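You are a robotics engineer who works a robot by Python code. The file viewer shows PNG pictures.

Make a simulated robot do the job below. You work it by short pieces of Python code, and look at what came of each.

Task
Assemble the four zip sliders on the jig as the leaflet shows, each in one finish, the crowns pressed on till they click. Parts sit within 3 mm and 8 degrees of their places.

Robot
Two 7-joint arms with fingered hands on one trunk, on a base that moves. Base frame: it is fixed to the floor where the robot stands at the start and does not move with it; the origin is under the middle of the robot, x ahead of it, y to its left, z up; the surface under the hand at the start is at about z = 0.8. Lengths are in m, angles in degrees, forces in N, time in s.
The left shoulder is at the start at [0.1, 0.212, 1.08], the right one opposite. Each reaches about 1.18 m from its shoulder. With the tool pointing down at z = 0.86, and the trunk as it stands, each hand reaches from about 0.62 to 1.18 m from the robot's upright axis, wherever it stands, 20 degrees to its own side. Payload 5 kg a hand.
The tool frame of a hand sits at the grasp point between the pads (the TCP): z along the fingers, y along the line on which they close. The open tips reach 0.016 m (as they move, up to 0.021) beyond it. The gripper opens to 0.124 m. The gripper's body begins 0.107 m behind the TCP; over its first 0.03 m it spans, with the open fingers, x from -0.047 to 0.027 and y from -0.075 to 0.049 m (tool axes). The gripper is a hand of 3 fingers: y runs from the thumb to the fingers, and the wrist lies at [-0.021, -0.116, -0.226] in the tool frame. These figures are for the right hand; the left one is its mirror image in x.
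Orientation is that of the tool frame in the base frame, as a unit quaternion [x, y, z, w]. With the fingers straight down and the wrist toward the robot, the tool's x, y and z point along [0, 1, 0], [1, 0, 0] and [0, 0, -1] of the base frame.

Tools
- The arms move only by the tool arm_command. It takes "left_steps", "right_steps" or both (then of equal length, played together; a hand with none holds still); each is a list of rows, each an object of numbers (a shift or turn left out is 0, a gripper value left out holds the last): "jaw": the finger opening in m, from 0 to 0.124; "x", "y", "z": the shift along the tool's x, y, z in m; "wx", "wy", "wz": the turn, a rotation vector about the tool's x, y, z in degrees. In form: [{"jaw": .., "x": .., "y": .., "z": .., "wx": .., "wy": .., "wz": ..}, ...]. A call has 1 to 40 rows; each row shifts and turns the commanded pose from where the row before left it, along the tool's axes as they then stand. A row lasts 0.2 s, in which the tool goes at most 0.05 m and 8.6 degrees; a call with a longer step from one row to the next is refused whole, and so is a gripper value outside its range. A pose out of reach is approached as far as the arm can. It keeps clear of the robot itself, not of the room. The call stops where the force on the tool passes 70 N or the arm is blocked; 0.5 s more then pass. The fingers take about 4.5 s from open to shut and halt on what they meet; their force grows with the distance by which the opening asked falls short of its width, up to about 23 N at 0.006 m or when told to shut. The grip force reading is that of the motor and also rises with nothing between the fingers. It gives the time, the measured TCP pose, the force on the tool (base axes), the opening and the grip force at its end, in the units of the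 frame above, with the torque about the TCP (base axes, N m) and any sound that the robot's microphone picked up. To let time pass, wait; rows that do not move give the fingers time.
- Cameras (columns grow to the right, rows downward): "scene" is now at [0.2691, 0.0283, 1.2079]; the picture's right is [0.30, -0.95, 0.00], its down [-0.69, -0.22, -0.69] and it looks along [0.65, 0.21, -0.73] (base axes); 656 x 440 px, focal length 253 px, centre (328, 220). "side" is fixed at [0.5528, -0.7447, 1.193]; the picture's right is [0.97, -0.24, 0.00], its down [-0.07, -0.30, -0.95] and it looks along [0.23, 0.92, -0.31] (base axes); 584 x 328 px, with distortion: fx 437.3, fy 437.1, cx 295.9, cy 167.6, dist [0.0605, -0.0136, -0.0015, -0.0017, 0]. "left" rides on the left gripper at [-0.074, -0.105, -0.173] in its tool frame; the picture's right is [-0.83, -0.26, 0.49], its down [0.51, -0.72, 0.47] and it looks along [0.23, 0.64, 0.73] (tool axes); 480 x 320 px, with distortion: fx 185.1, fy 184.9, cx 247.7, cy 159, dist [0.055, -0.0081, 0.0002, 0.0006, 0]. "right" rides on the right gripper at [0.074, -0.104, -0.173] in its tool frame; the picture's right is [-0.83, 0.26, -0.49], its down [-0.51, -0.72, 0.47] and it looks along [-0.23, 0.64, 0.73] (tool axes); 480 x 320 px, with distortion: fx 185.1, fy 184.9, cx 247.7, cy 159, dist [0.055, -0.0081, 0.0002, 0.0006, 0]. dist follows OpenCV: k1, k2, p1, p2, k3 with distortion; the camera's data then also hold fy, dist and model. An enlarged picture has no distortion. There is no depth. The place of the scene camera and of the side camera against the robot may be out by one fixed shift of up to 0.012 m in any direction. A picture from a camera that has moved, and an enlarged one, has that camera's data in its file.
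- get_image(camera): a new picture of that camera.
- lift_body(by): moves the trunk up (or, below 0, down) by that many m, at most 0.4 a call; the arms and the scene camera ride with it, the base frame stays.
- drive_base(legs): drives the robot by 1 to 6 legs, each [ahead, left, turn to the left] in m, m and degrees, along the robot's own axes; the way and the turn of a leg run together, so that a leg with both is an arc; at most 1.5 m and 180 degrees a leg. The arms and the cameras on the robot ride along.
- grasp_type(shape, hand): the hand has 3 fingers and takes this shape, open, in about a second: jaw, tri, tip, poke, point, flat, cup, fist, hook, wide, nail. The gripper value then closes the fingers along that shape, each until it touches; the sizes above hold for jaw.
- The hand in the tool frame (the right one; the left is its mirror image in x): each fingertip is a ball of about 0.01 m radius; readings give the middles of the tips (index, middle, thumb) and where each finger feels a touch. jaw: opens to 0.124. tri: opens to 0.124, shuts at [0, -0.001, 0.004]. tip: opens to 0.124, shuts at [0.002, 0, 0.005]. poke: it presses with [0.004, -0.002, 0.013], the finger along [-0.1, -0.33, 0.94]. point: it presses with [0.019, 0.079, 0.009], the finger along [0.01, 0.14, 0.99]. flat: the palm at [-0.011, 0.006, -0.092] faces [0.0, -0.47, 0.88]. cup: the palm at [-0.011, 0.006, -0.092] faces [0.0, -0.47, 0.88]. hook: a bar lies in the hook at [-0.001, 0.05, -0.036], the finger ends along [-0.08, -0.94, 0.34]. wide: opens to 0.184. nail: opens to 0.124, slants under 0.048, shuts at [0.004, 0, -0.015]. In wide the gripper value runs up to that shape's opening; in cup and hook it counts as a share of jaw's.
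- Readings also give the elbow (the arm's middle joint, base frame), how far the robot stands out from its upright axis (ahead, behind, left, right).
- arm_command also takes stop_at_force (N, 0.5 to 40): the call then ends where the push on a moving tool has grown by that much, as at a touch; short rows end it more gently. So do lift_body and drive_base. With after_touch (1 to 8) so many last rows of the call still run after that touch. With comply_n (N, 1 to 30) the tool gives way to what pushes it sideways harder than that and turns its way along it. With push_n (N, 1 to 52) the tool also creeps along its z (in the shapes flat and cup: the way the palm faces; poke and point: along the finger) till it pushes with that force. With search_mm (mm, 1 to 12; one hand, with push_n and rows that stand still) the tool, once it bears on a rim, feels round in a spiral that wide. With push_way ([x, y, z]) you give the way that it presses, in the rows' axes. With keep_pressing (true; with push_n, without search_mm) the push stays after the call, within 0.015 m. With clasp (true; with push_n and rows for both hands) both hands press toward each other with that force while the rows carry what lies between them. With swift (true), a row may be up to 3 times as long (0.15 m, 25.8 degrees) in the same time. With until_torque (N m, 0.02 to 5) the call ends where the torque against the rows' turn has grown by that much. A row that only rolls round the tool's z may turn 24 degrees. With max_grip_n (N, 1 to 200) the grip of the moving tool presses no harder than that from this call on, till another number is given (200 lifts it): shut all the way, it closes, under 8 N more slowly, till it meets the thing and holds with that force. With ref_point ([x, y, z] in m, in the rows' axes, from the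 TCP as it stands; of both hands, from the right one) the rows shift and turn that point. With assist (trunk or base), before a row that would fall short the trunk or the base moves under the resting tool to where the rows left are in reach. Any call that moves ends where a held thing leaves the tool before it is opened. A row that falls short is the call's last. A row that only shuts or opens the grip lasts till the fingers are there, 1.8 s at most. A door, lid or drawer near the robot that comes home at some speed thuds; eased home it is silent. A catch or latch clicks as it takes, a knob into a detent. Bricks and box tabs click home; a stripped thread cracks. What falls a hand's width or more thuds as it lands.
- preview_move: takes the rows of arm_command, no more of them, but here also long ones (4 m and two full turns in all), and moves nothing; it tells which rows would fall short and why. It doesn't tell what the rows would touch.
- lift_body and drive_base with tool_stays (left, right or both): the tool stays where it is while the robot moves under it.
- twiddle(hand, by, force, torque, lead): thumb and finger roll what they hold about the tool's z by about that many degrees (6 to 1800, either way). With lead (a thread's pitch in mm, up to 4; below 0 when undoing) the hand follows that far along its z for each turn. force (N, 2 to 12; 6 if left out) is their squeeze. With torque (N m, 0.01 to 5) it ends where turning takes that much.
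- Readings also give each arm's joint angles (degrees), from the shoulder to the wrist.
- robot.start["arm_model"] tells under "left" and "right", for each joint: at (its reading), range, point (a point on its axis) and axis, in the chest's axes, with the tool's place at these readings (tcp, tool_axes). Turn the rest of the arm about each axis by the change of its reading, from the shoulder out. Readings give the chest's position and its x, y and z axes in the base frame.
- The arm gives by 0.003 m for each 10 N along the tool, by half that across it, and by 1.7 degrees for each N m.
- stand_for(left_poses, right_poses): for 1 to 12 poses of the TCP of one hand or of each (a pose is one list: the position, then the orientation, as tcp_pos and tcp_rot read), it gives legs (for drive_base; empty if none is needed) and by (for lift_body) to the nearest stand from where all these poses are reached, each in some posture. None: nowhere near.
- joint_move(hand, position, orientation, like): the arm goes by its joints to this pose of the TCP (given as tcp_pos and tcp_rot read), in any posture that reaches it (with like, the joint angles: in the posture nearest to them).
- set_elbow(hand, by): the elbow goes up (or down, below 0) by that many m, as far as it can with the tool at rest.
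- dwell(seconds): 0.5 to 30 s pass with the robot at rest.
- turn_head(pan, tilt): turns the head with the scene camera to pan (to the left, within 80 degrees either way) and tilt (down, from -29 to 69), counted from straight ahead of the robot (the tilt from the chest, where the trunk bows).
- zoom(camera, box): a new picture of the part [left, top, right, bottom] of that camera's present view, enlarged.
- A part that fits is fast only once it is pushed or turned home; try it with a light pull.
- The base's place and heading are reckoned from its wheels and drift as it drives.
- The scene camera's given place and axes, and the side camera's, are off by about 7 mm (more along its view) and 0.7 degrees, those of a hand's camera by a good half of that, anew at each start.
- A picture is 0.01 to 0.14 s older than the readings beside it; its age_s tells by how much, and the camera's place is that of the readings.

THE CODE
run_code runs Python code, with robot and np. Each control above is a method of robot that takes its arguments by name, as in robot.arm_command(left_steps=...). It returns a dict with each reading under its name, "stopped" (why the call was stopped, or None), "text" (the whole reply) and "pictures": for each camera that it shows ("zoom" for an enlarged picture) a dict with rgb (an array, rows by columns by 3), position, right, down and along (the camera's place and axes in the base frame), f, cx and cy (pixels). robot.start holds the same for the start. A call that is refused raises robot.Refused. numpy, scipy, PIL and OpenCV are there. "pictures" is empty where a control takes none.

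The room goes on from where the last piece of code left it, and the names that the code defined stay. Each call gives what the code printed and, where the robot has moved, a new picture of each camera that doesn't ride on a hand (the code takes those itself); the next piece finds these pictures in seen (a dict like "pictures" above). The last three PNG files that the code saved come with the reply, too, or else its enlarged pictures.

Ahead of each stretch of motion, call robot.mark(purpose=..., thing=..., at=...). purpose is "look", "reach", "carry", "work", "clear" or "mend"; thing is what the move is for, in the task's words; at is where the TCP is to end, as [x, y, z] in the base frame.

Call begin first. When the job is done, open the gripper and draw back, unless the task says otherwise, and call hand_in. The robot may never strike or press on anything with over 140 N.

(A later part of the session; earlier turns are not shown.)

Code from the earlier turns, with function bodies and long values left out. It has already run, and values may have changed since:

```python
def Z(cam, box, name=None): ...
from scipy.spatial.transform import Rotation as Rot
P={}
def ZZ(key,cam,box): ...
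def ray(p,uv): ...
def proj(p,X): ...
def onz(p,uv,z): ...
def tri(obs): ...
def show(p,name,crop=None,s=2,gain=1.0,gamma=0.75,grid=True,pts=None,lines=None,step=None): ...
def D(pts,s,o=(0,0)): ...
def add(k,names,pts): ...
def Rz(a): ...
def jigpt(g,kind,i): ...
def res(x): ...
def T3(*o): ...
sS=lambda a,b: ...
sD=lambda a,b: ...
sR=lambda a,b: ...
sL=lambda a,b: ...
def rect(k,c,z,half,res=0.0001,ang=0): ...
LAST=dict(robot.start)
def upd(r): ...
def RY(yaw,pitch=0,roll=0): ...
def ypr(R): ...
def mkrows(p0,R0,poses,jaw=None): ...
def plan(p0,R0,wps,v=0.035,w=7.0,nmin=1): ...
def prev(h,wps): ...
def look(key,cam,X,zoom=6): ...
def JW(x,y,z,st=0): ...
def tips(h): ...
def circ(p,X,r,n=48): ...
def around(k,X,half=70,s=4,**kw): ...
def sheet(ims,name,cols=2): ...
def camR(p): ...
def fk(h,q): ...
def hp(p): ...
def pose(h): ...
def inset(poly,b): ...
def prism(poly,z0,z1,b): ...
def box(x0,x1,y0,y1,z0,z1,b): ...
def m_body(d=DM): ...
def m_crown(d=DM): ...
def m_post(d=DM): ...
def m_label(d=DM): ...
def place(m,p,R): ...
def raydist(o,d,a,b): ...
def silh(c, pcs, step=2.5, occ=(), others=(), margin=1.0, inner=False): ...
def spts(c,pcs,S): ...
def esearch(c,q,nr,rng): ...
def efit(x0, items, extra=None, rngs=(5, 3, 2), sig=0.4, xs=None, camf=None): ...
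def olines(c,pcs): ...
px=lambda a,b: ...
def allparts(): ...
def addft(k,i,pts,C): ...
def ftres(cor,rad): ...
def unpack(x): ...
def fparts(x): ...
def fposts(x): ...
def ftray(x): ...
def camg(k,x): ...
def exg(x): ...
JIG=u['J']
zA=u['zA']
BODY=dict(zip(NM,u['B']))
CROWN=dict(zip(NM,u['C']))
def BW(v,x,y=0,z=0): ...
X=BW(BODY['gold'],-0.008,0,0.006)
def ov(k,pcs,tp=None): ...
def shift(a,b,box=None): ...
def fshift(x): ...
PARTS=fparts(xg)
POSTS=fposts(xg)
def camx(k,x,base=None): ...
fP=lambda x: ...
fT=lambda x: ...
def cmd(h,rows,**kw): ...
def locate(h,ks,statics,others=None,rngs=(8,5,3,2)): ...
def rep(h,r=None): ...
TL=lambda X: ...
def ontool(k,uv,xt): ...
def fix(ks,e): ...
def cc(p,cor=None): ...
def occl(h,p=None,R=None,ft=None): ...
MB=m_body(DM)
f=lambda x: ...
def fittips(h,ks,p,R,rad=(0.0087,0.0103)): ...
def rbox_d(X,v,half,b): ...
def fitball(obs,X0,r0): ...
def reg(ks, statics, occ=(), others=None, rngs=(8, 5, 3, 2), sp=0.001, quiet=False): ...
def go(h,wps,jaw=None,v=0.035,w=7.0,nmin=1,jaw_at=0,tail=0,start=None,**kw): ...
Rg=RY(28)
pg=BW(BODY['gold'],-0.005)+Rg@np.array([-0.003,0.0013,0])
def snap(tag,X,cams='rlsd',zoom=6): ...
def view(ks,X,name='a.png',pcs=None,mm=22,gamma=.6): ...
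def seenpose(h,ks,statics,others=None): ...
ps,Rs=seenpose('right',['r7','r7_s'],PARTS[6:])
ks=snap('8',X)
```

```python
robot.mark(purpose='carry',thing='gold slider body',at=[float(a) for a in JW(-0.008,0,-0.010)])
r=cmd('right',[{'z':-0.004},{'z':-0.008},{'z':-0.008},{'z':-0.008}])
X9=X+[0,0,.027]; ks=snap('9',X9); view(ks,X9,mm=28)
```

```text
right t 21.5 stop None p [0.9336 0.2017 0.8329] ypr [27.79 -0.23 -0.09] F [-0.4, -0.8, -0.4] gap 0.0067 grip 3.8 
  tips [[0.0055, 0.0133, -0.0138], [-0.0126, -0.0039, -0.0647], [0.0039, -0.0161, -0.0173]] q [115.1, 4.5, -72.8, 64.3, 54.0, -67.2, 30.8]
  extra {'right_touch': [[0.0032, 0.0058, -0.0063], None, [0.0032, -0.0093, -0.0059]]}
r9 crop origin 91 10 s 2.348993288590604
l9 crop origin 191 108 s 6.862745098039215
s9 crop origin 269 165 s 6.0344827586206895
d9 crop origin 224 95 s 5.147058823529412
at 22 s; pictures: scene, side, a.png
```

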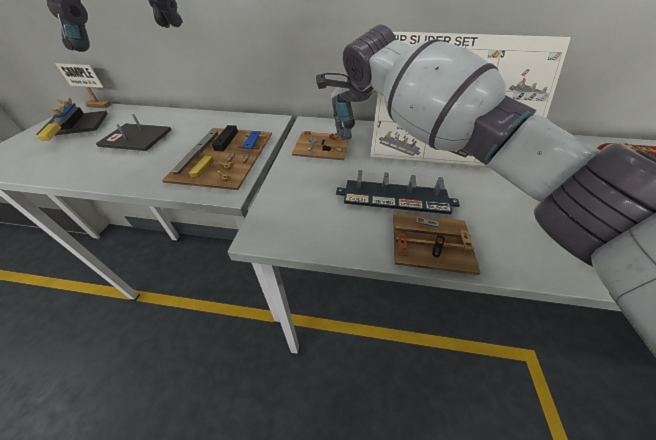

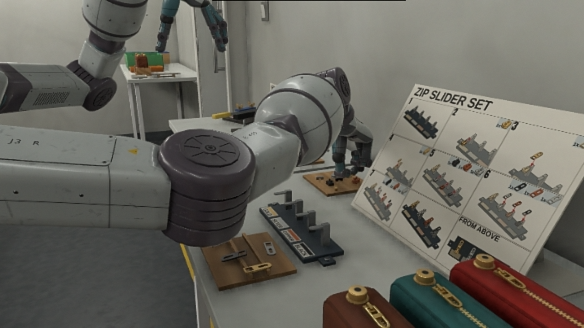

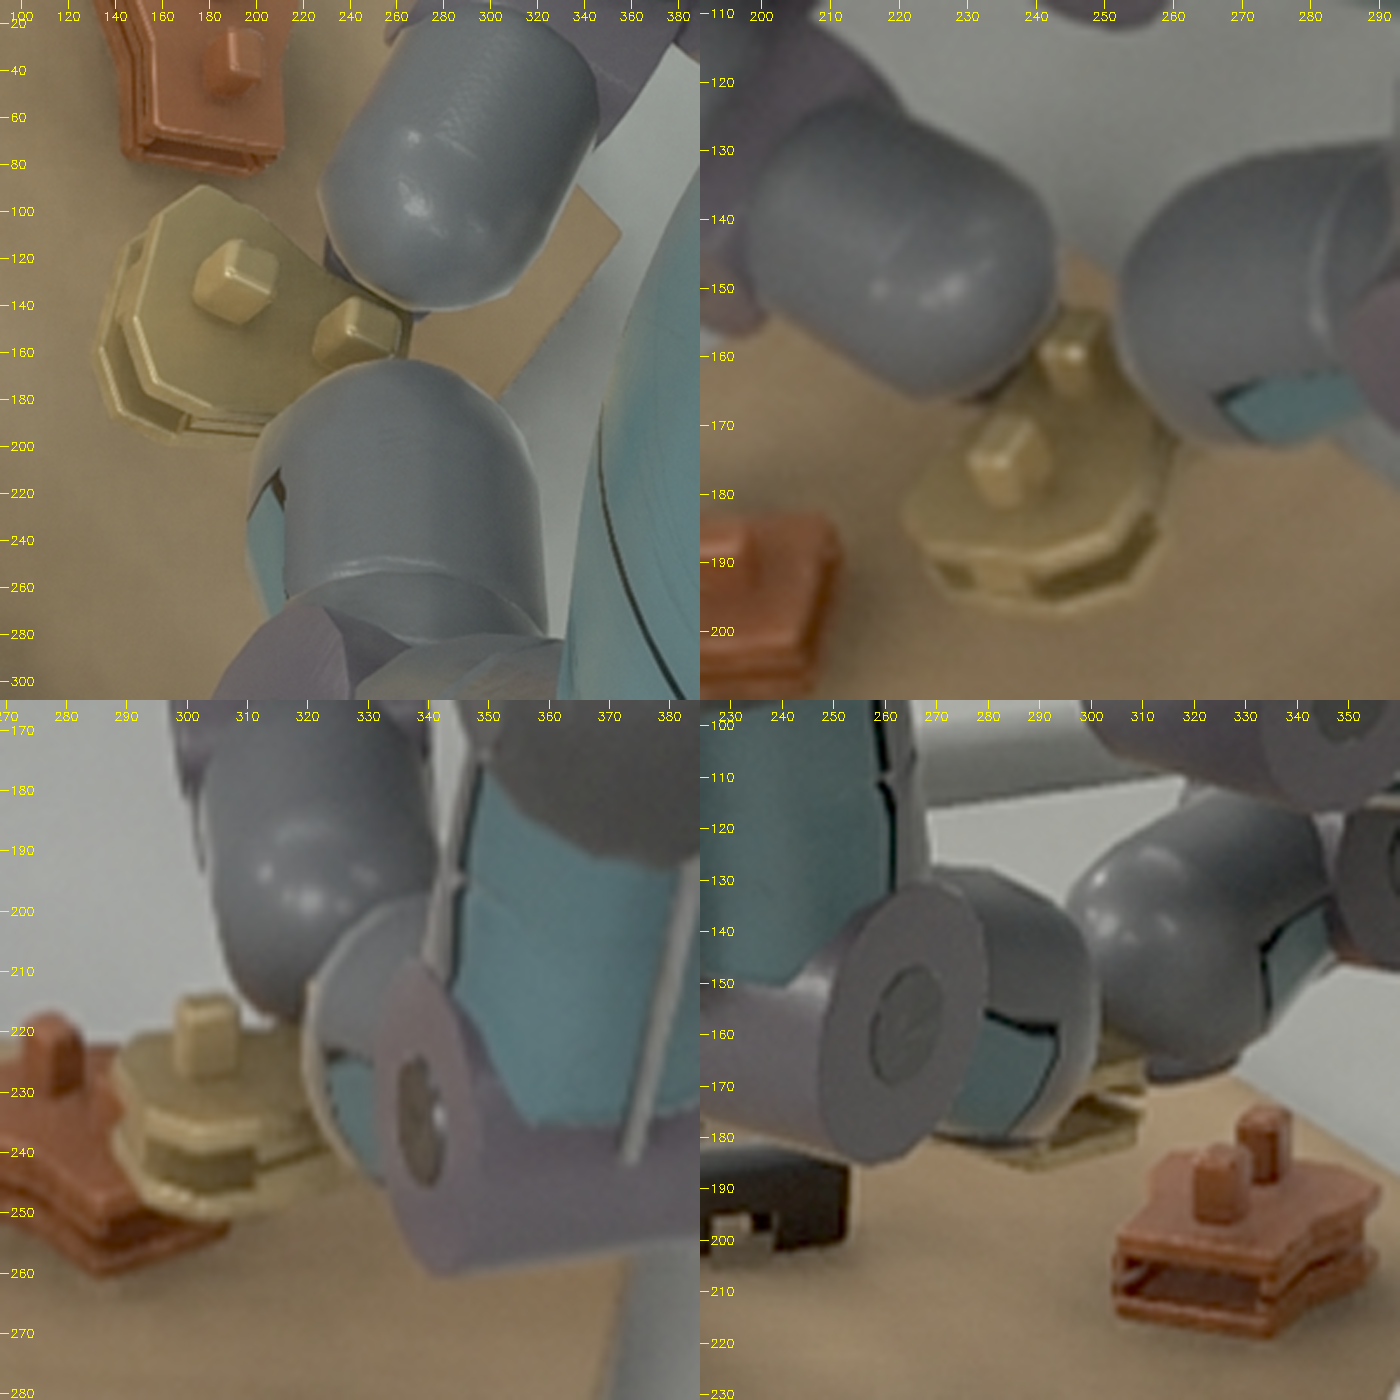

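```python
def rpy(R): return Rot.from_matrix(R).as_euler('ZYX',degrees=True)
def fit6(m,p,R,ks,occ=(),others=None,rngs=(7,5,3,2,2),sp=0.003,sr=6,quiet=False,inner=()):
    c0=np.mean([V.mean(0) for V,b in m],0)
    def pr(x): Q=Rot.from_rotvec(x[3:]).as_matrix()@R; return p+R@c0+x[:3]-Q@c0,Q
    f=lambda x:place(m,*pr(x)); it=[(k,f,occ,(lambda x:others) if others else None) for k in ks]
    if inner:
        g=lambda x:place([m[i] for i in inner],*pr(x)); it+=[(k,g,occ,None) for k in ks]
    x=efit(np.zeros(6),it,lambda x:np.r_[x[:3]/sp,x[3:]/np.radians(sr)],rngs=rngs); a,Q=pr(x)
    if not quiet: print('fit',a,'ypr',rpy(Q).round(1),'sd',(efit.sd[:3]*1000).round(2),np.degrees(efit.sd[3:]).round(1),efit.info)
    return a,Q
def EU(y,p,r): return Rot.from_euler('ZYX',[y,p,r],degrees=True).as_matrix()
look('r9_s','right',[0.90,0.265,0.81],4)
ST=PARTS[6:12]+PARTS[18:]
ps,Rs=seenpose('right',['r9','r9_s'],ST); oc=occl('right',ps,Rs)
for k in('l9','s9','d9'): reg([k],ST,oc)
pb,Rb=fit6(MB,BW(BODY['gold'],0)+[.001,.002,.024],Rz(-58),ks,oc,inner=(4,5),rngs=(9,7,5,3,2,2))
print(TL(pb),rpy((Rs@np.diag([-1,1,-1])).T@Rb))
view(ks,X9,pcs=place(MB[2:],pb,Rb),mm=22)
r=upd(robot.dwell(seconds=0.6)); rep('right',r); look('r9b','right',X9); print(P['r9b']['cx'],P['r9']['cx'],P['r9b']['cy'],P['r9']['cy'],shift('r9','r9b',(125,85,215,200)))
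```

```text
reg [-0.4  -0.37  0.16] [('r9', 41, 0.36), ('r9_s', 351, 0.21)]
seen [0.9332 0.2014 0.833 ] [27.79 -0.23 -0.09]
reg [2.   1.38 1.33] [('l9', 214, 0.24)]
reg [-0.12 -0.14  0.03] [('s9', 245, 0.21)]
reg [ 0.07 -0.13 -0.11] [('d9', 164, 0.16)]
fit [0.9321 0.2018 0.8347] ypr [-57.6   0.6  -4.4] sd [0.03 0.01 0.04] [0.1 0.2 0.2] [('r9', 112, 0.22), ('l9', 35, 0.53), ('s9', 33, 0.26), ('d9', 19, 0.21), ('r9', 52, 0.32), ('l9', 19, 0.23), ('s9', 12, 0.28)]
[ 0.9 -0.7 -1.7] [ 4.6478  0.8031 -4.4453]
r9 crop origin 123 40 s 3.0172413793103448
l9 crop origin 207 121 s 8.75
s9 crop origin 280 177 s 7.608695652173913
d9 crop origin 239 110 s 6.60377358490566
right t 22.1 stop None p [0.9338 0.2017 0.8324] ypr [27.79 -0.23 -0.05] F [0.1, -0.7, -0.3] gap 0.0067 grip 3.2 
  tips [[0.0055, 0.0133, -0.0138], [-0.0126, -0.0039, -0.0647], [0.0039, -0.0161, -0.0173]] q [115.0, 4.5, -72.8, 64.2, 54.1, -67.2, 30.8]
  extra {'right_mean force': [-0.05, -0.01, -0.16], 'right_touch': [[0.0035, 0.0059, -0.0061], None, [0.0034, -0.0091, -0.0075]]}
238.2 238.2 -47.0 -47.0 ((0.026300258619862404, 0.00927775765634209), 0.9483976621981021)
at 22 s; pictures: scene, side, a.png
```

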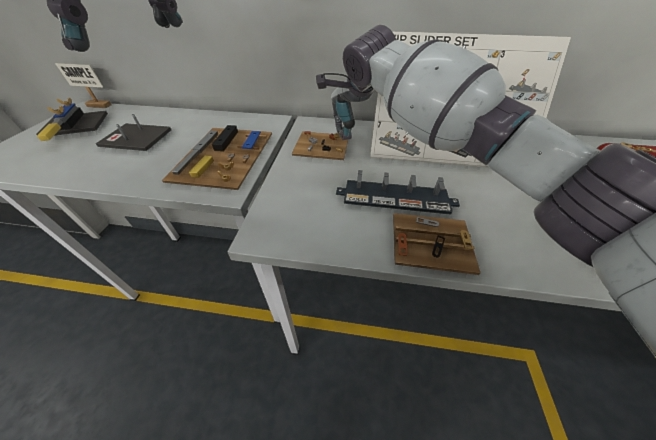

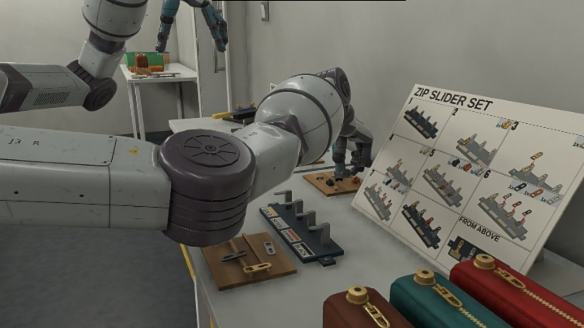

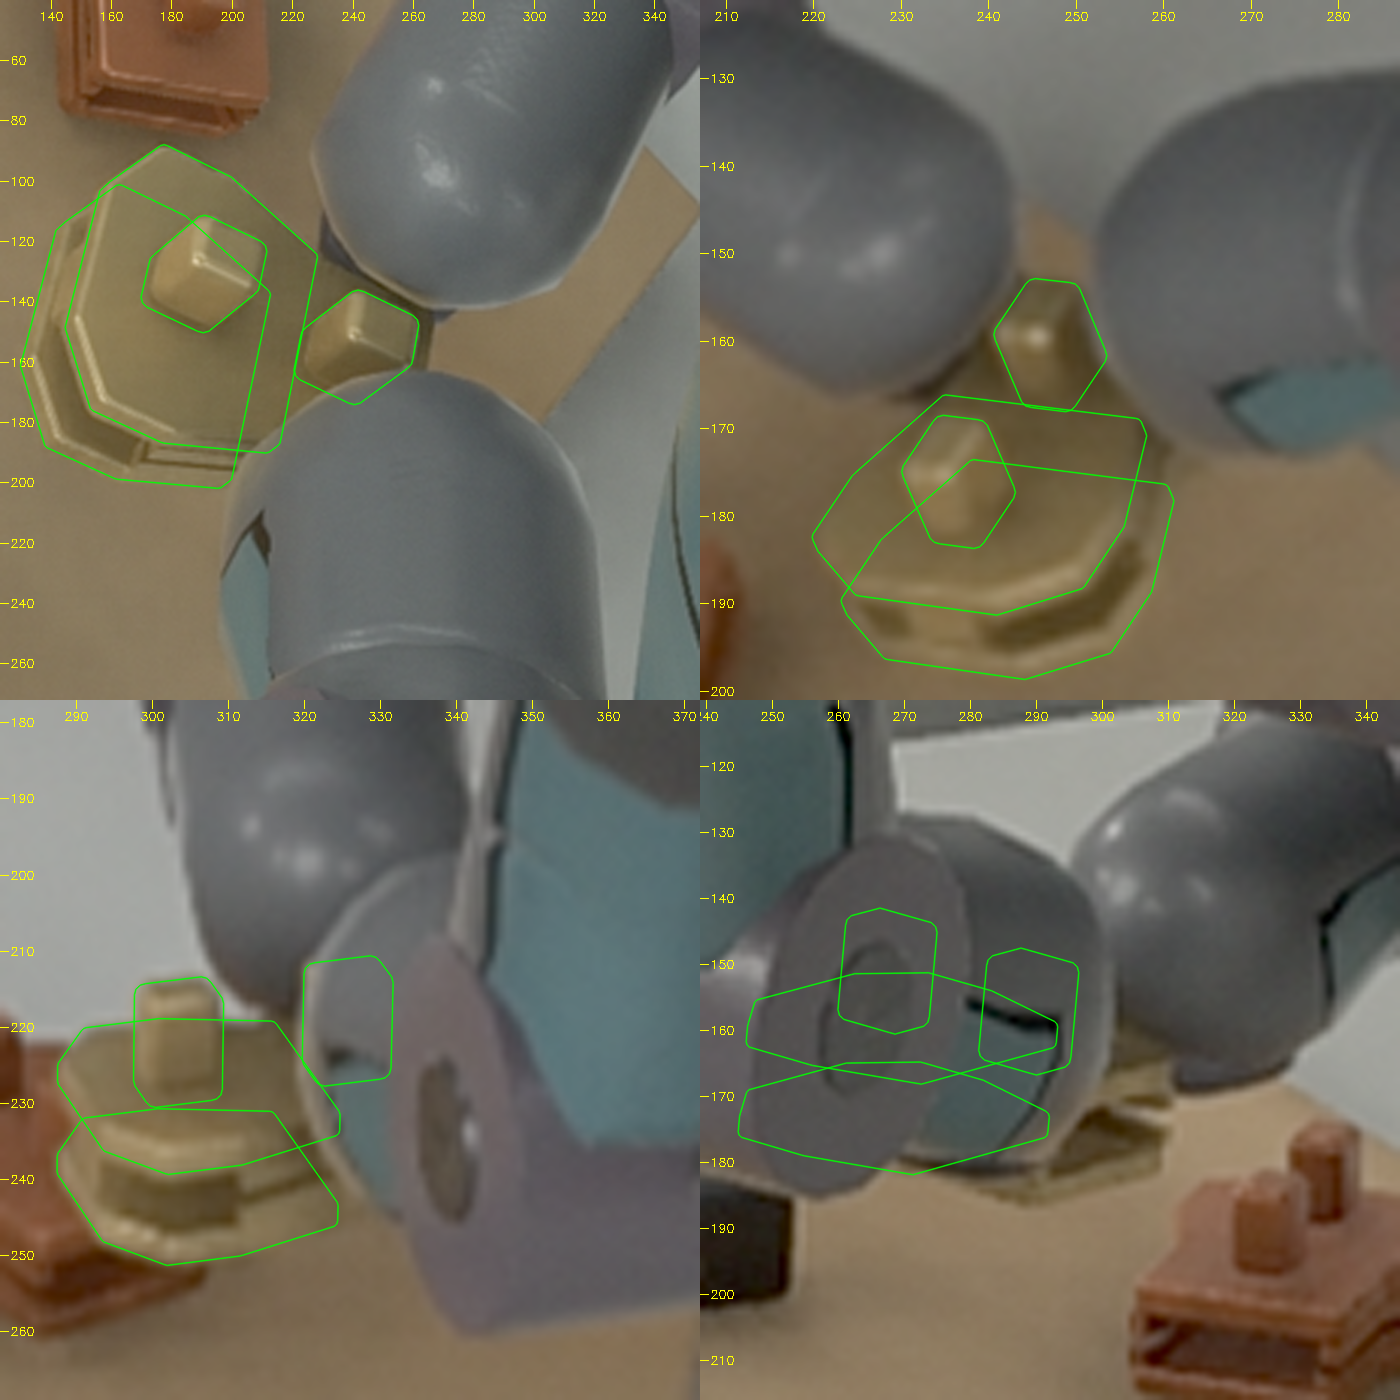

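```python
RJ=Rz(JIG[3])
def grab(ph,Rh,pb,Rb): return Rh.T@(pb-ph),Rh.T@Rb
def hand_for(G,pb,Rb): R=Rb@G[1].T; return pb-R@G[0],R
def obj_of(G,ph,Rh): return ph+Rh@G[0],Rh@G[1]
def JL(X,st=0): return (RJ.T@(X-JW(0,0,0,st))*1000).round(2)
GR=grab(ps,Rs,pb,Rb); ZB=-0.00753
pt,Rt=hand_for(GR,JW(-0.030,0,ZB),RJ); print(pt,ypr(Rt))
r=go('right',[((0.89,0.195,0.875),RY(42)),(pt+[0.02,0.035,0.035],Rt),(pt,Rt)],v=0.025,w=6,start=(ps,Rs))
XJ=JW(-0.03,0,-0.003); ks=snap('10',XJ); view(ks,XJ,mm=40)
```

```text
[0.7186 0.1069 0.8445] [94.102  -0.4393 -4.4957]
right t 25.4 stop None p [0.7182 0.1069 0.846 ] ypr [94.03 -0.07 -4.69] F [-0.7, -0.6, -0.6] gap 0.0058 grip 2.9 
  tips [[0.0054, 0.012, -0.0137], [-0.0125, -0.0043, -0.0656], [0.0022, -0.0164, -0.0161]] q [104.9, 24.7, -62.9, 94.7, 92.6, -72.6, -31.7]
  extra {'right_touch': [[0.0041, 0.0067, -0.0062], None, [0.0041, -0.0096, -0.0064]]}
r10 crop origin 79 0 s 2.1875
l10 crop origin 144 57 s 3.4313725490196076
s10 crop origin 217 115 s 3.240740740740741
d10 crop origin 181 49 s 3.125
at 25 s; pictures: scene, side, a.png
```

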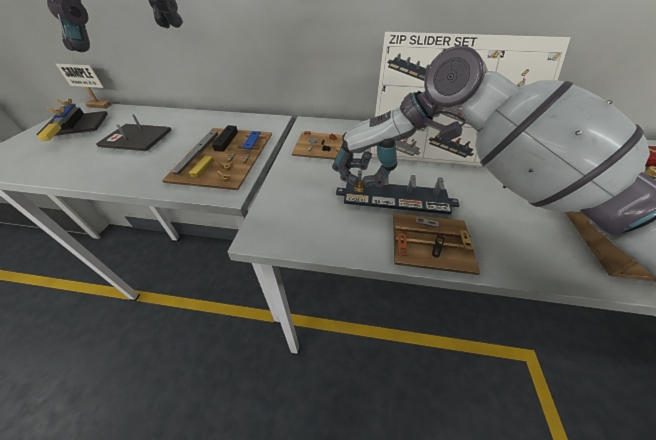

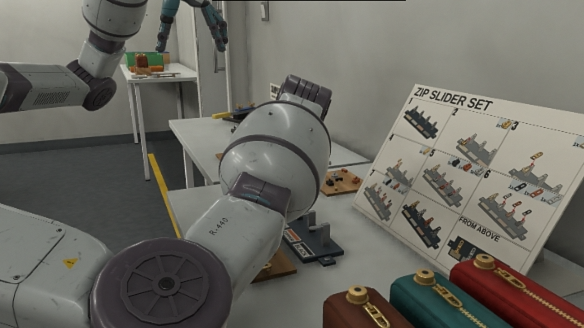

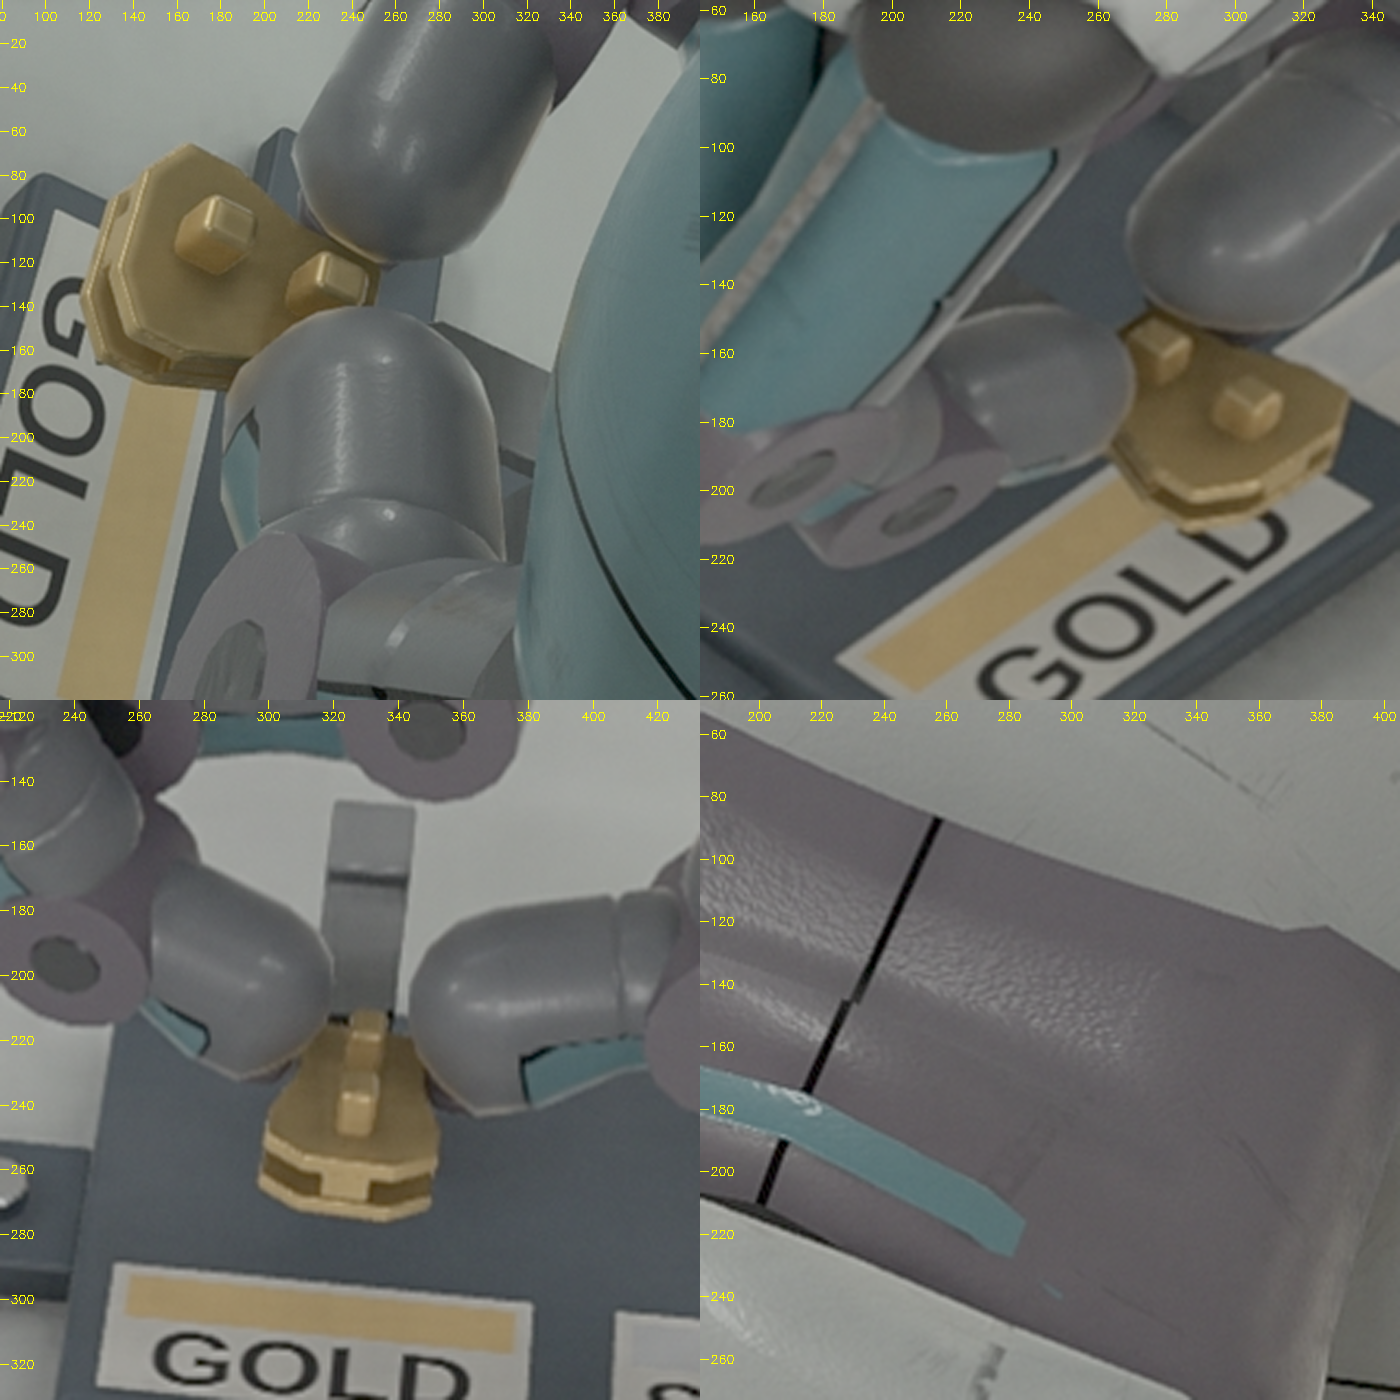

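```python
FROZ={}
def survey(tag,X,h,statics,cams='rls',wide=None,others=None,quiet=True):
    N={'r':'right','l':'left','s':'scene','d':'side'}; ks=[]; oc=occl(h)
    for c in cams:
        k=c+tag; look(k,N[c],X,6); g=[k]
        for j,Wd in enumerate(wide or []): look(k+'w%d'%j,N[c],Wd,4 if c==h[0] else 6); g.append(k+'w%d'%j)
        e=reg(g,statics,oc,others,quiet=True,sp=.0003 if c=='d' else .001); ks.append(k)
        print(c,'reg',(e*1000).round(2),[(a[1],a[2]) for a in efit.info])
    p,R=hp(h[0]+tag); print('seen',p,ypr(R).round(2))
    return ks,p,R,occl(h,p,R)
ks,ps,Rs,oc=survey('10',XJ,'right',POSTS,wide=[JW(-0.035,-0.08,-0.04)],others=place(MB,JW(-0.030,0,ZB),RJ))
pb,Rb=fit6(MB,*obj_of(GR,ps,Rs),ks,oc,inner=(4,5))
print('pred',JL(obj_of(GR,ps,Rs)[0]),'fit',JL(pb),rpy(RJ.T@Rb))
view(ks,XJ+RJ@[-.005,0,0],pcs=place(MB,pb,Rb)+POSTS[:3],mm=28)
```

```text
r reg [ 0.09 -1.58 -0.28] [(139, 0.09), (398, 0.08)]
l reg [0.83 0.62 0.  ] [(207, 0.25), (315, 0.32)]
s reg [-0.16 -0.23  0.1 ] [(548, 0.09), (874, 0.09)]
seen [0.7183 0.1053 0.8457] [94.03 -0.07 -4.69]
fit [0.7174 0.1047 0.8465] ypr [8.1 0.2 2.4] sd [0.01 0.02 0.02] [0.2 0.1 0.1] [('r10', 115, 0.14), ('l10', 63, 0.97), ('s10', 64, 0.26), ('r10', 59, 0.51), ('l10', 22, 0.65), ('s10', 26, 0.22)]
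pred [-30.49  -1.53  -6.37] fit [-30.52  -1.29  -7.18] [-0.678   0.1681  2.3675]
r10 crop origin 74 0 s 2.3972602739726026
l10 crop origin 189 95 s 4.861111111111111
s10 crop origin 247 155 s 4.605263157894737
at 25 s; pictures: a.png
```

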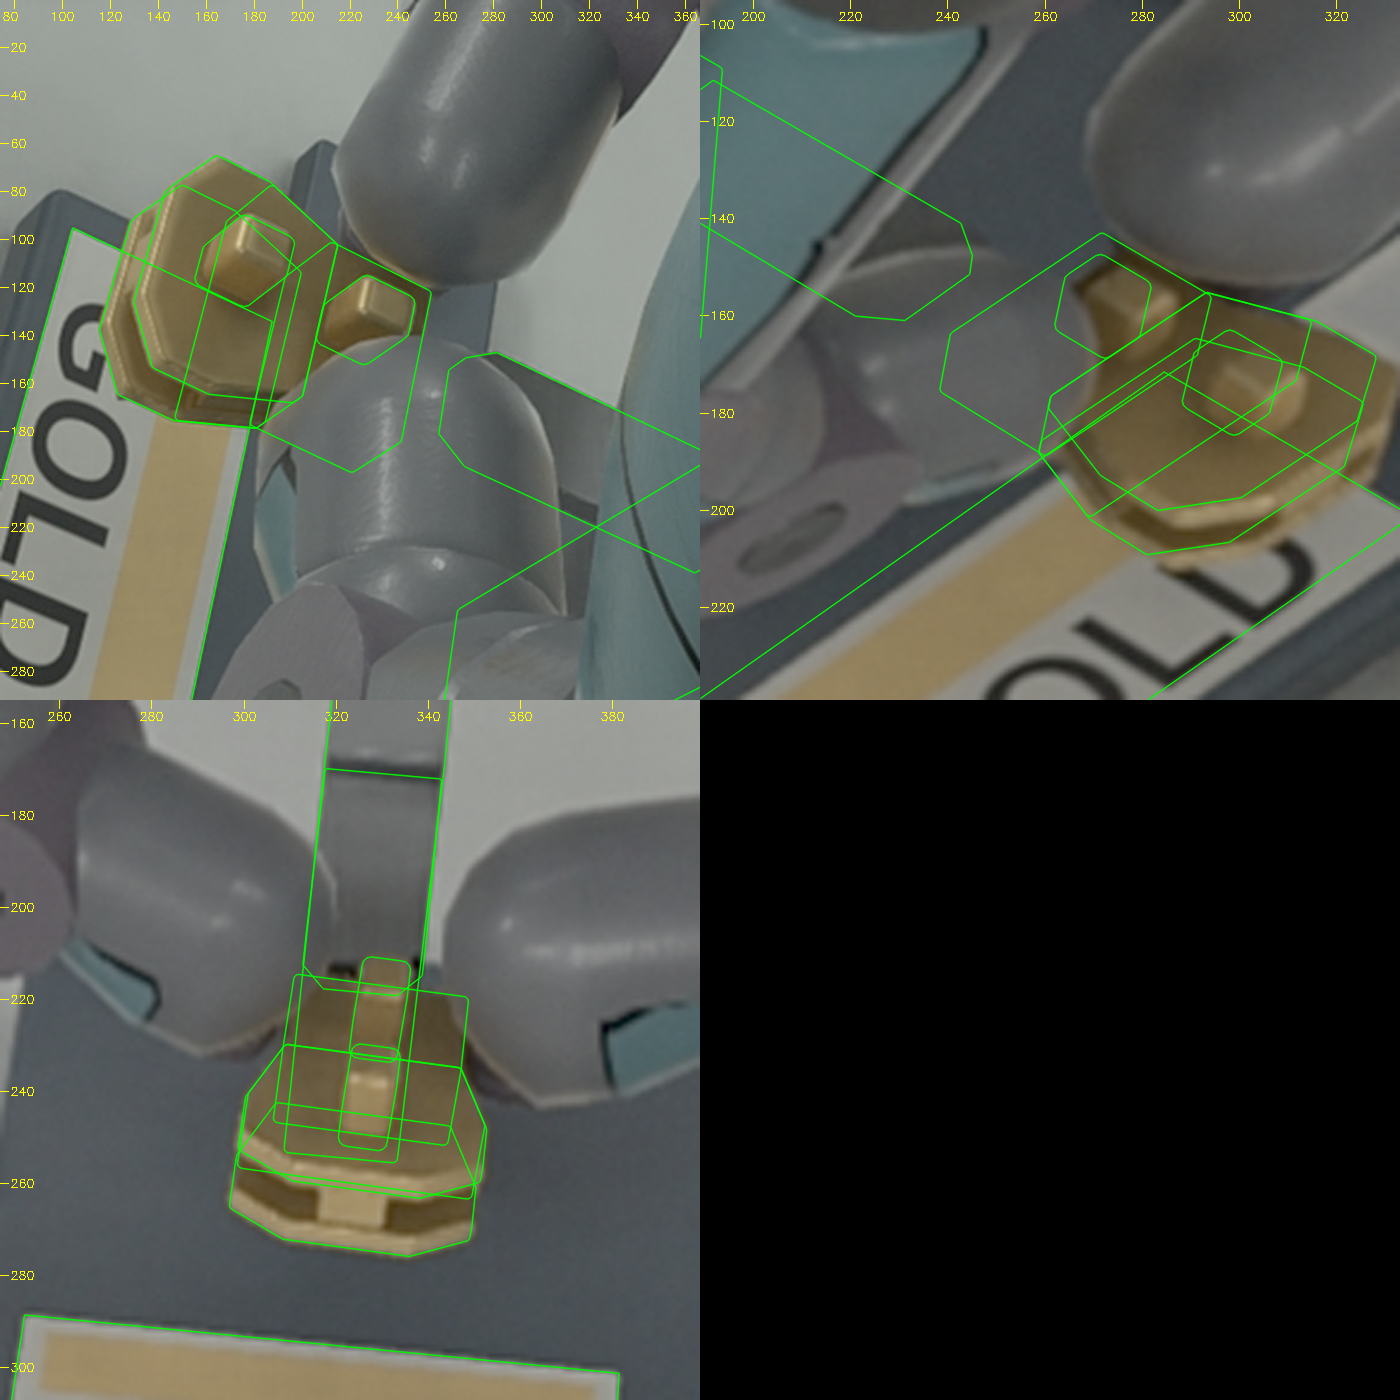

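```python
print(P['l10']['pos0'],P['l9']['pos0'],P['l_jig']['position'],P['l10']['along'],P['l_jig']['along'],P['l10']['right'],P['l_jig']['right'])
show(P['l10'],'a.png',s=3,lines=olines(cc('l10'),POSTS)); show(P['l_jig'],'b.png',s=3,lines=olines(cc('l_jig'),POSTS)); show(P['r10w0'],'c.png',s=3,lines=olines(cc('r10w0'),POSTS))
```

```text
[0.4776 0.3259 1.3099] [0.4775 0.326  1.3099] [0.4797 0.3269 1.3096] [ 0.64    0.2321 -0.7324] [ 0.6409  0.233  -0.7314] [-0.2623 -0.83   -0.4922] [-0.261  -0.8299 -0.493 ]
at 25 s; pictures: a.png, b.png, c.png
```

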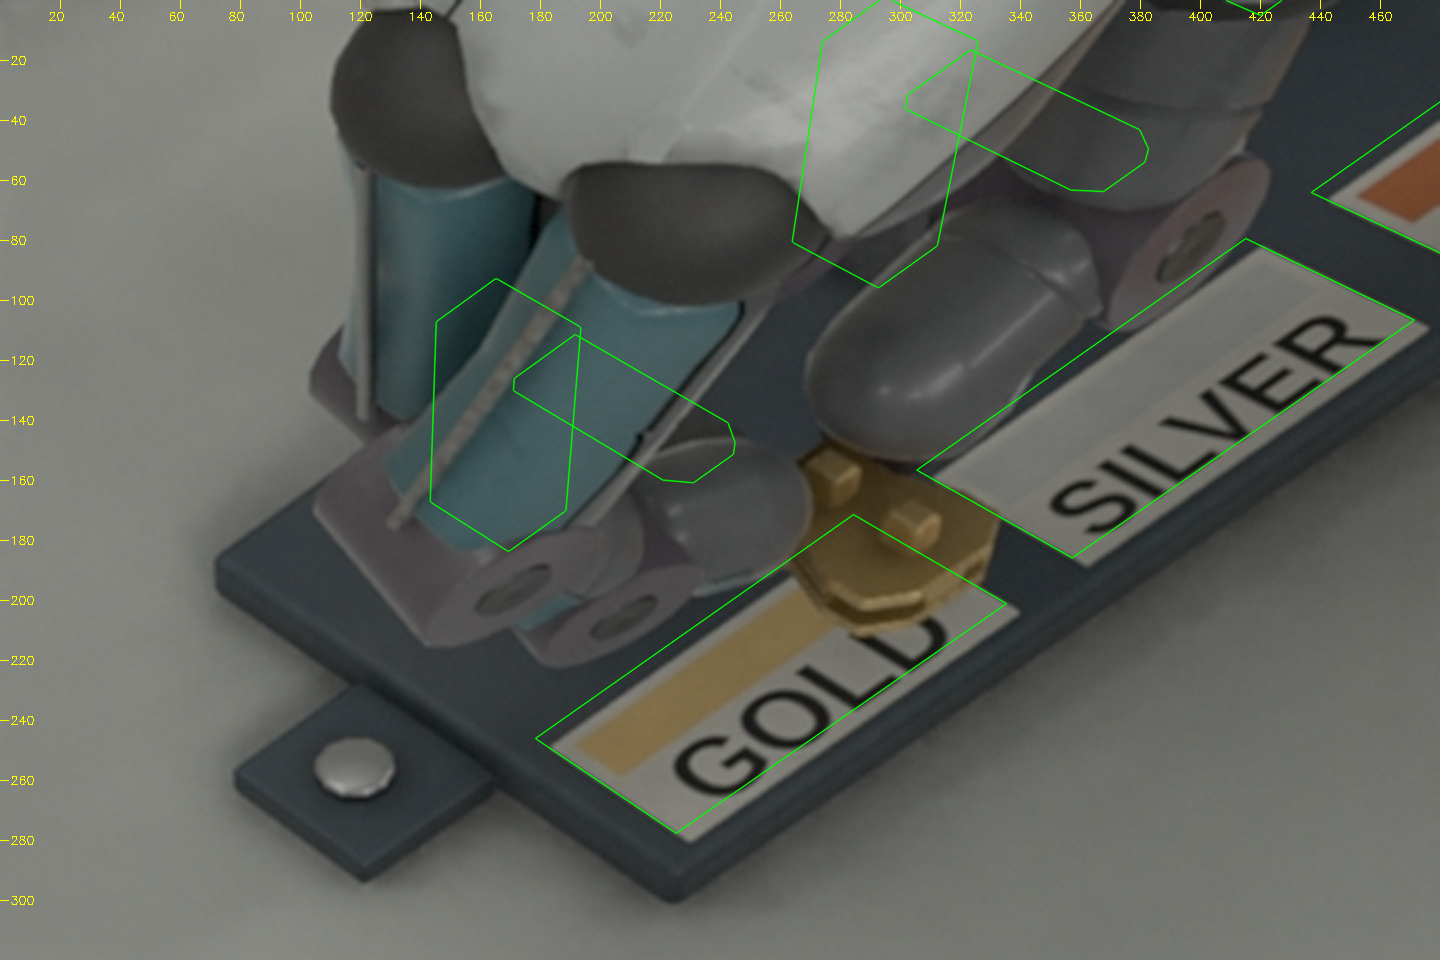

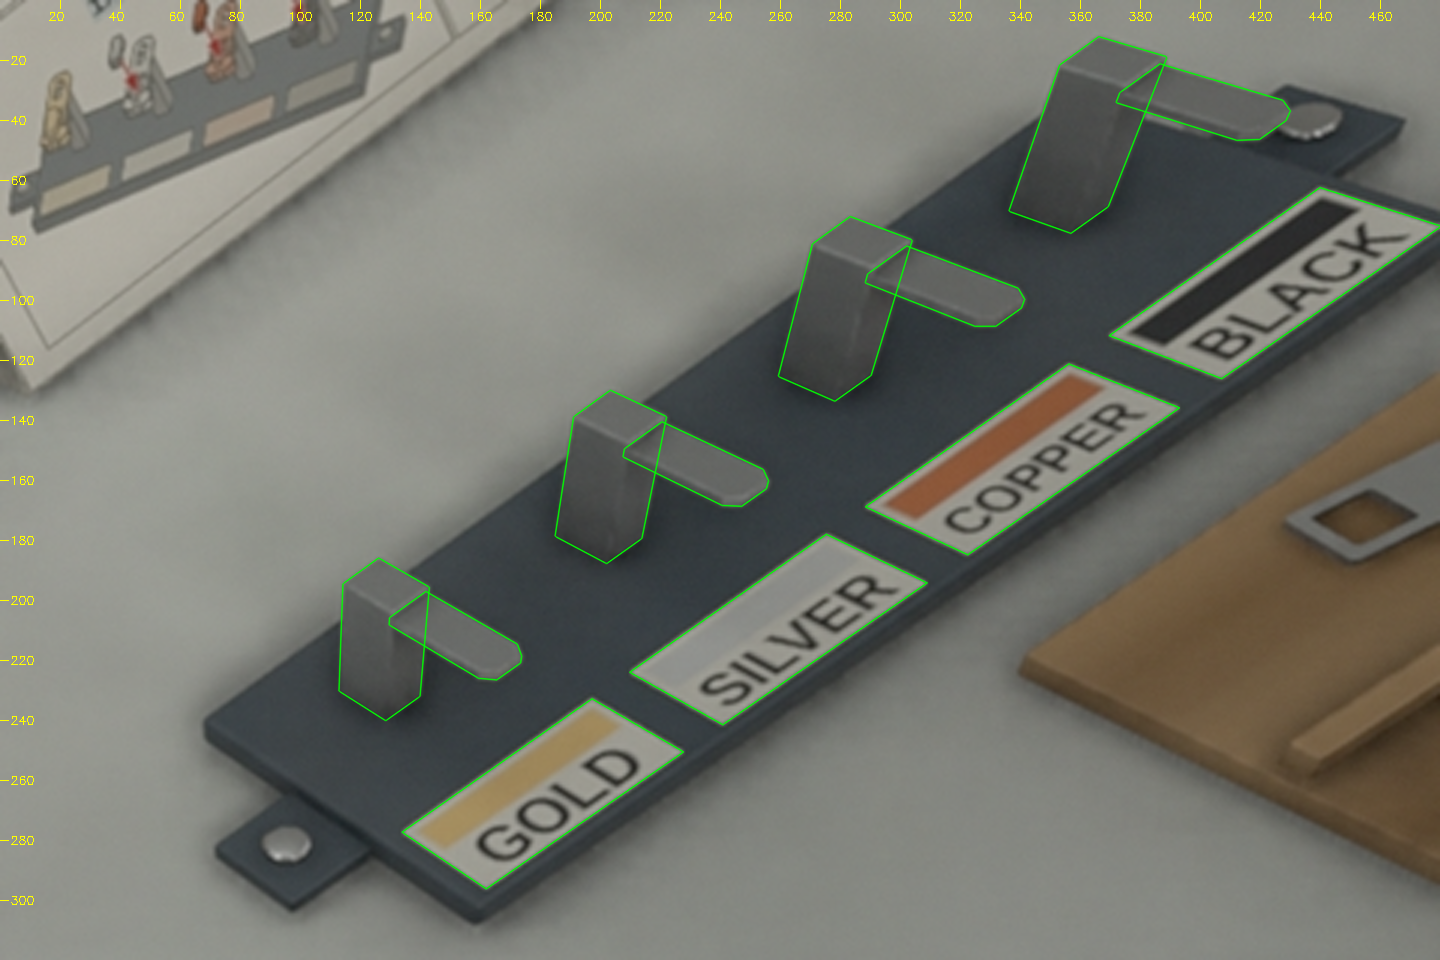

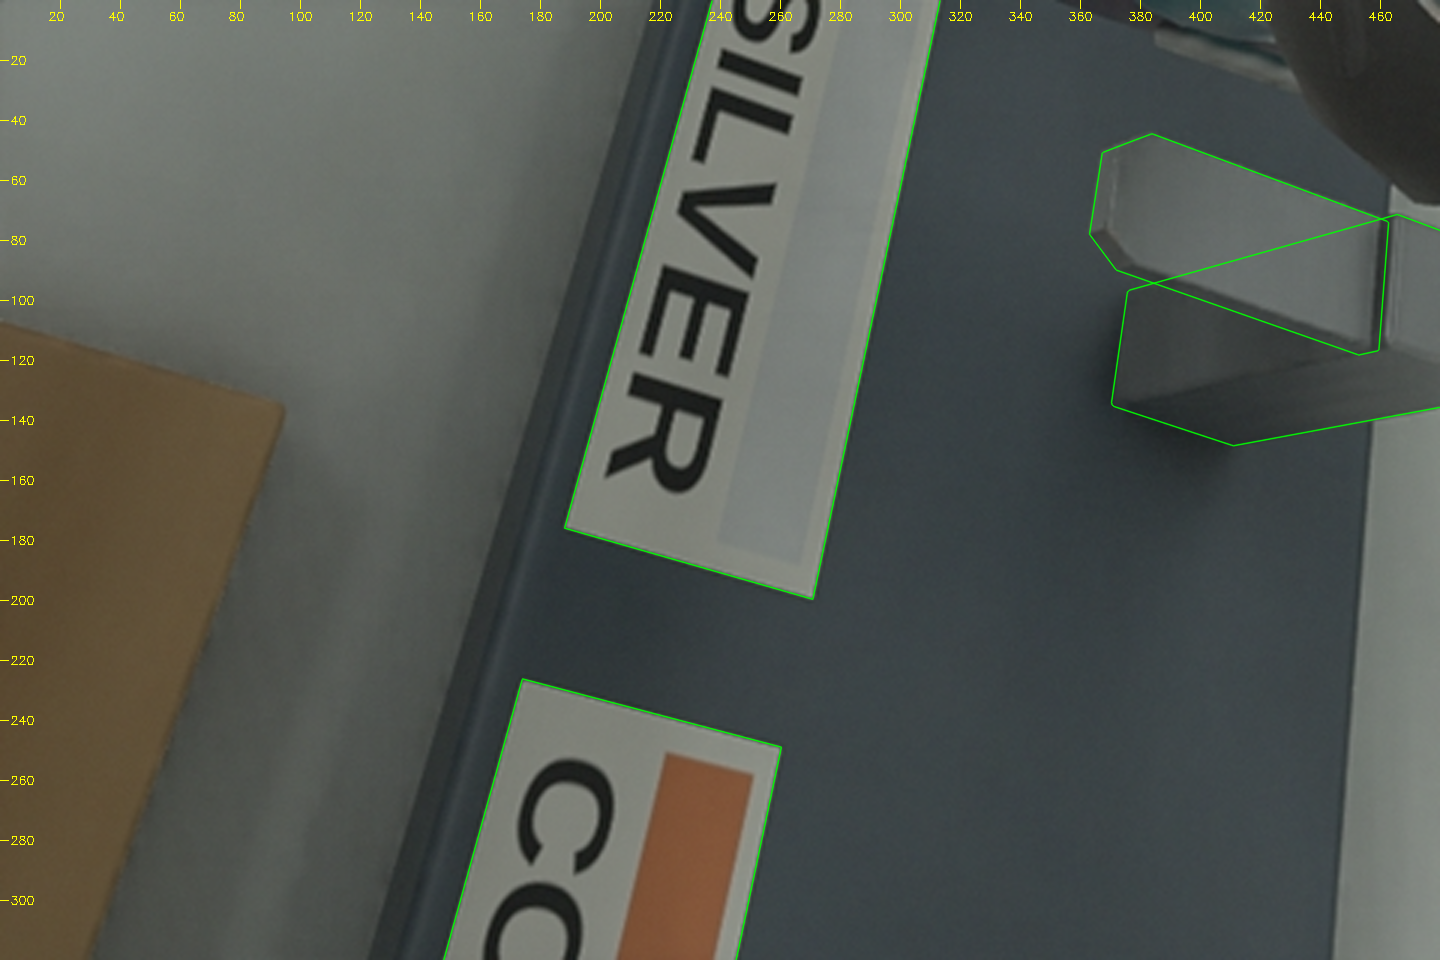

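```python
_efit=efit
def efit(x0,items,extra=None,rngs=(5,3,2),sig=0.4,camf=None):
    x=x0
    for rng in rngs: x=_efit(x,items,extra,(rng,),max(sig,(rng-1)/2.5),camf=camf)
    return x
for g in(['l10','l10w0'],['r10','r10w0'],['s10','s10w0']): reg(g,POSTS,oc,place(MB,pb,Rb),rngs=(9,7,5,3,2))
ps,Rs=hp('r10')
for kk in(['r10','s10'],['l10','s10'],['r10','l10'],ks):
    pb,Rb=fit6(MB,pb,Rb,kk,oc,inner=(4,5),rngs=(4,3,2,2)); print(kk,JL(pb),rpy(RJ.T@Rb),'mouth centre',JL(pb+Rb@[0,0,.00385]))
```

```text
reg [ 3.03  0.94 -0.02] [('l10', 252, 0.11), ('l10w0', 427, 0.11)]
reg [ 0.09 -1.58 -0.28] [('r10', 145, 0.1), ('r10w0', 398, 0.08)]
reg [-0.16 -0.23  0.1 ] [('s10', 537, 0.09), ('s10w0', 863, 0.09)]
fit [0.7174 0.1046 0.8465] ypr [8.  0.4 2. ] sd [0.01 0.02 0.03] [0.2 0.2 0.2] [('r10', 115, 0.16), ('s10', 66, 0.3), ('r10', 59, 0.55), ('s10', 27, 0.24)]
['r10', 's10'] [-30.56  -1.4   -7.15] [-0.7597  0.3683  1.9578] mouth centre [-30.54  -1.53  -3.3 ]
fit [0.7176 0.1044 0.8464] ypr [7.7 0.1 1.3] sd [0.04 0.02 0.05] [0.3 0.3 0.2] [('l10', 74, 0.18), ('s10', 61, 0.2), ('l10', 28, 0.55), ('s10', 27, 0.26)]
['l10', 's10'] [-30.36  -1.57  -7.26] [-1.11    0.1361  1.3477] mouth centre [-30.36  -1.66  -3.42]
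fit [0.7174 0.1045 0.8464] ypr [7.9 0.6 1.5] sd [0.01 0.01 0.02] [0.2 0.1 0.1] [('r10', 115, 0.2), ('l10', 75, 0.21), ('r10', 59, 0.49), ('l10', 28, 0.67)]
['r10', 'l10'] [-30.54  -1.42  -7.24] [-0.854   0.6085  1.5282] mouth centre [-30.51  -1.53  -3.39]
fit [0.7174 0.1046 0.8465] ypr [8.  0.4 1.8] sd [0.01 0.01 0.02] [0.2 0.1 0.1] [('r10', 115, 0.17), ('l10', 75, 0.2), ('s10', 62, 0.27), ('r10', 58, 0.5), ('l10', 28, 0.76), ('s10', 27, 0.22)]
['r10', 'l10', 's10'] [-30.53  -1.4   -7.19] [-0.8122  0.3824  1.8065] mouth centre [-30.51  -1.52  -3.34]
at 25 s; pictures: none, as the robot has not moved
```

```python
def track(tag,h,m,X,statics,cams='rls',wide=None,inner=(),st=0,rngs=(6,4,3,2,2),sr=6,sp=.003):
    global ks,ps,Rs,oc,pb,Rb,GR
    p,R=pose(h)
    ks,ps,Rs,oc=survey(tag,X,h,statics,cams,wide,place(m,*obj_of(GR,p,R)))
    pr=obj_of(GR,ps,Rs); pb,Rb=fit6(m,*pr,ks,oc,inner=inner,rngs=rngs,sr=sr,sp=sp); GR=grab(ps,Rs,pb,Rb)
    print('pred',JL(pr[0],st),rpy(RJ.T@pr[1]).round(1),'fit',JL(pb,st),rpy(RJ.T@Rb).round(1))
GR=grab(ps,Rs,pb,Rb)
r=go('right',[hand_for(GR,JW(-0.0262,0,ZB),RJ)],v=0.003,start=(ps,Rs))
WJ=[JW(-0.035,-0.08,-0.04)]
track('11','right',MB,XJ,POSTS,wide=WJ,inner=(4,5)); print('mouth',JL(pb+Rb@[0,0,.00385]))
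view(ks,XJ+RJ@[-.005,0,0],pcs=place(MB,pb,Rb),mm=24)
```

```text
right t 26.3 stop None p [0.7244 0.1104 0.8439] ypr [95.15 -0.75 -2.96] F [-0.2, 0.2, 0.2] gap 0.0058 grip 2.8 
  tips [[0.0061, 0.0133, -0.0139], [-0.0131, -0.0042, -0.0646], [0.0022, -0.0164, -0.0161]] q [105.8, 23.7, -63.6, 93.5, 91.9, -73.7, -32.7]
  extra {'right_touch': [[0.0038, 0.0061, -0.0061], None, [0.004, -0.0094, -0.0065]]}
r reg [-0.7  -1.71  0.23] [(176, 0.21), (398, 0.18)]
l reg [ 2.98  1.29 -0.09] [(311, 0.13), (499, 0.12)]
s reg [-0.16  0.1   0.14] [(558, 0.08), (887, 0.08)]
seen [0.7237 0.1086 0.8441] [95.15 -0.75 -2.96]
fit [0.7226 0.108  0.8449] ypr [ 8.4  0.  -0.1] sd [0.01 0.01 0.02] [0.2 0.1 0.1] [('r11', 123, 0.26), ('l11', 70, 0.27), ('s11', 65, 0.37), ('r11', 58, 0.72), ('l11', 28, 0.58), ('s11', 26, 0.25)]
pred [-24.67   1.06  -8.73] [ 0.3 -0.2  0. ] fit [-24.93   1.18  -8.71] [-0.3  0.  -0.1]
mouth [-24.93   1.19  -4.86]
r11 crop origin 92 16 s 2.734375
l11 crop origin 205 107 s 5.645161290322581
s11 crop origin 259 166 s 5.384615384615385
at 26 s; pictures: scene, side, a.png
```

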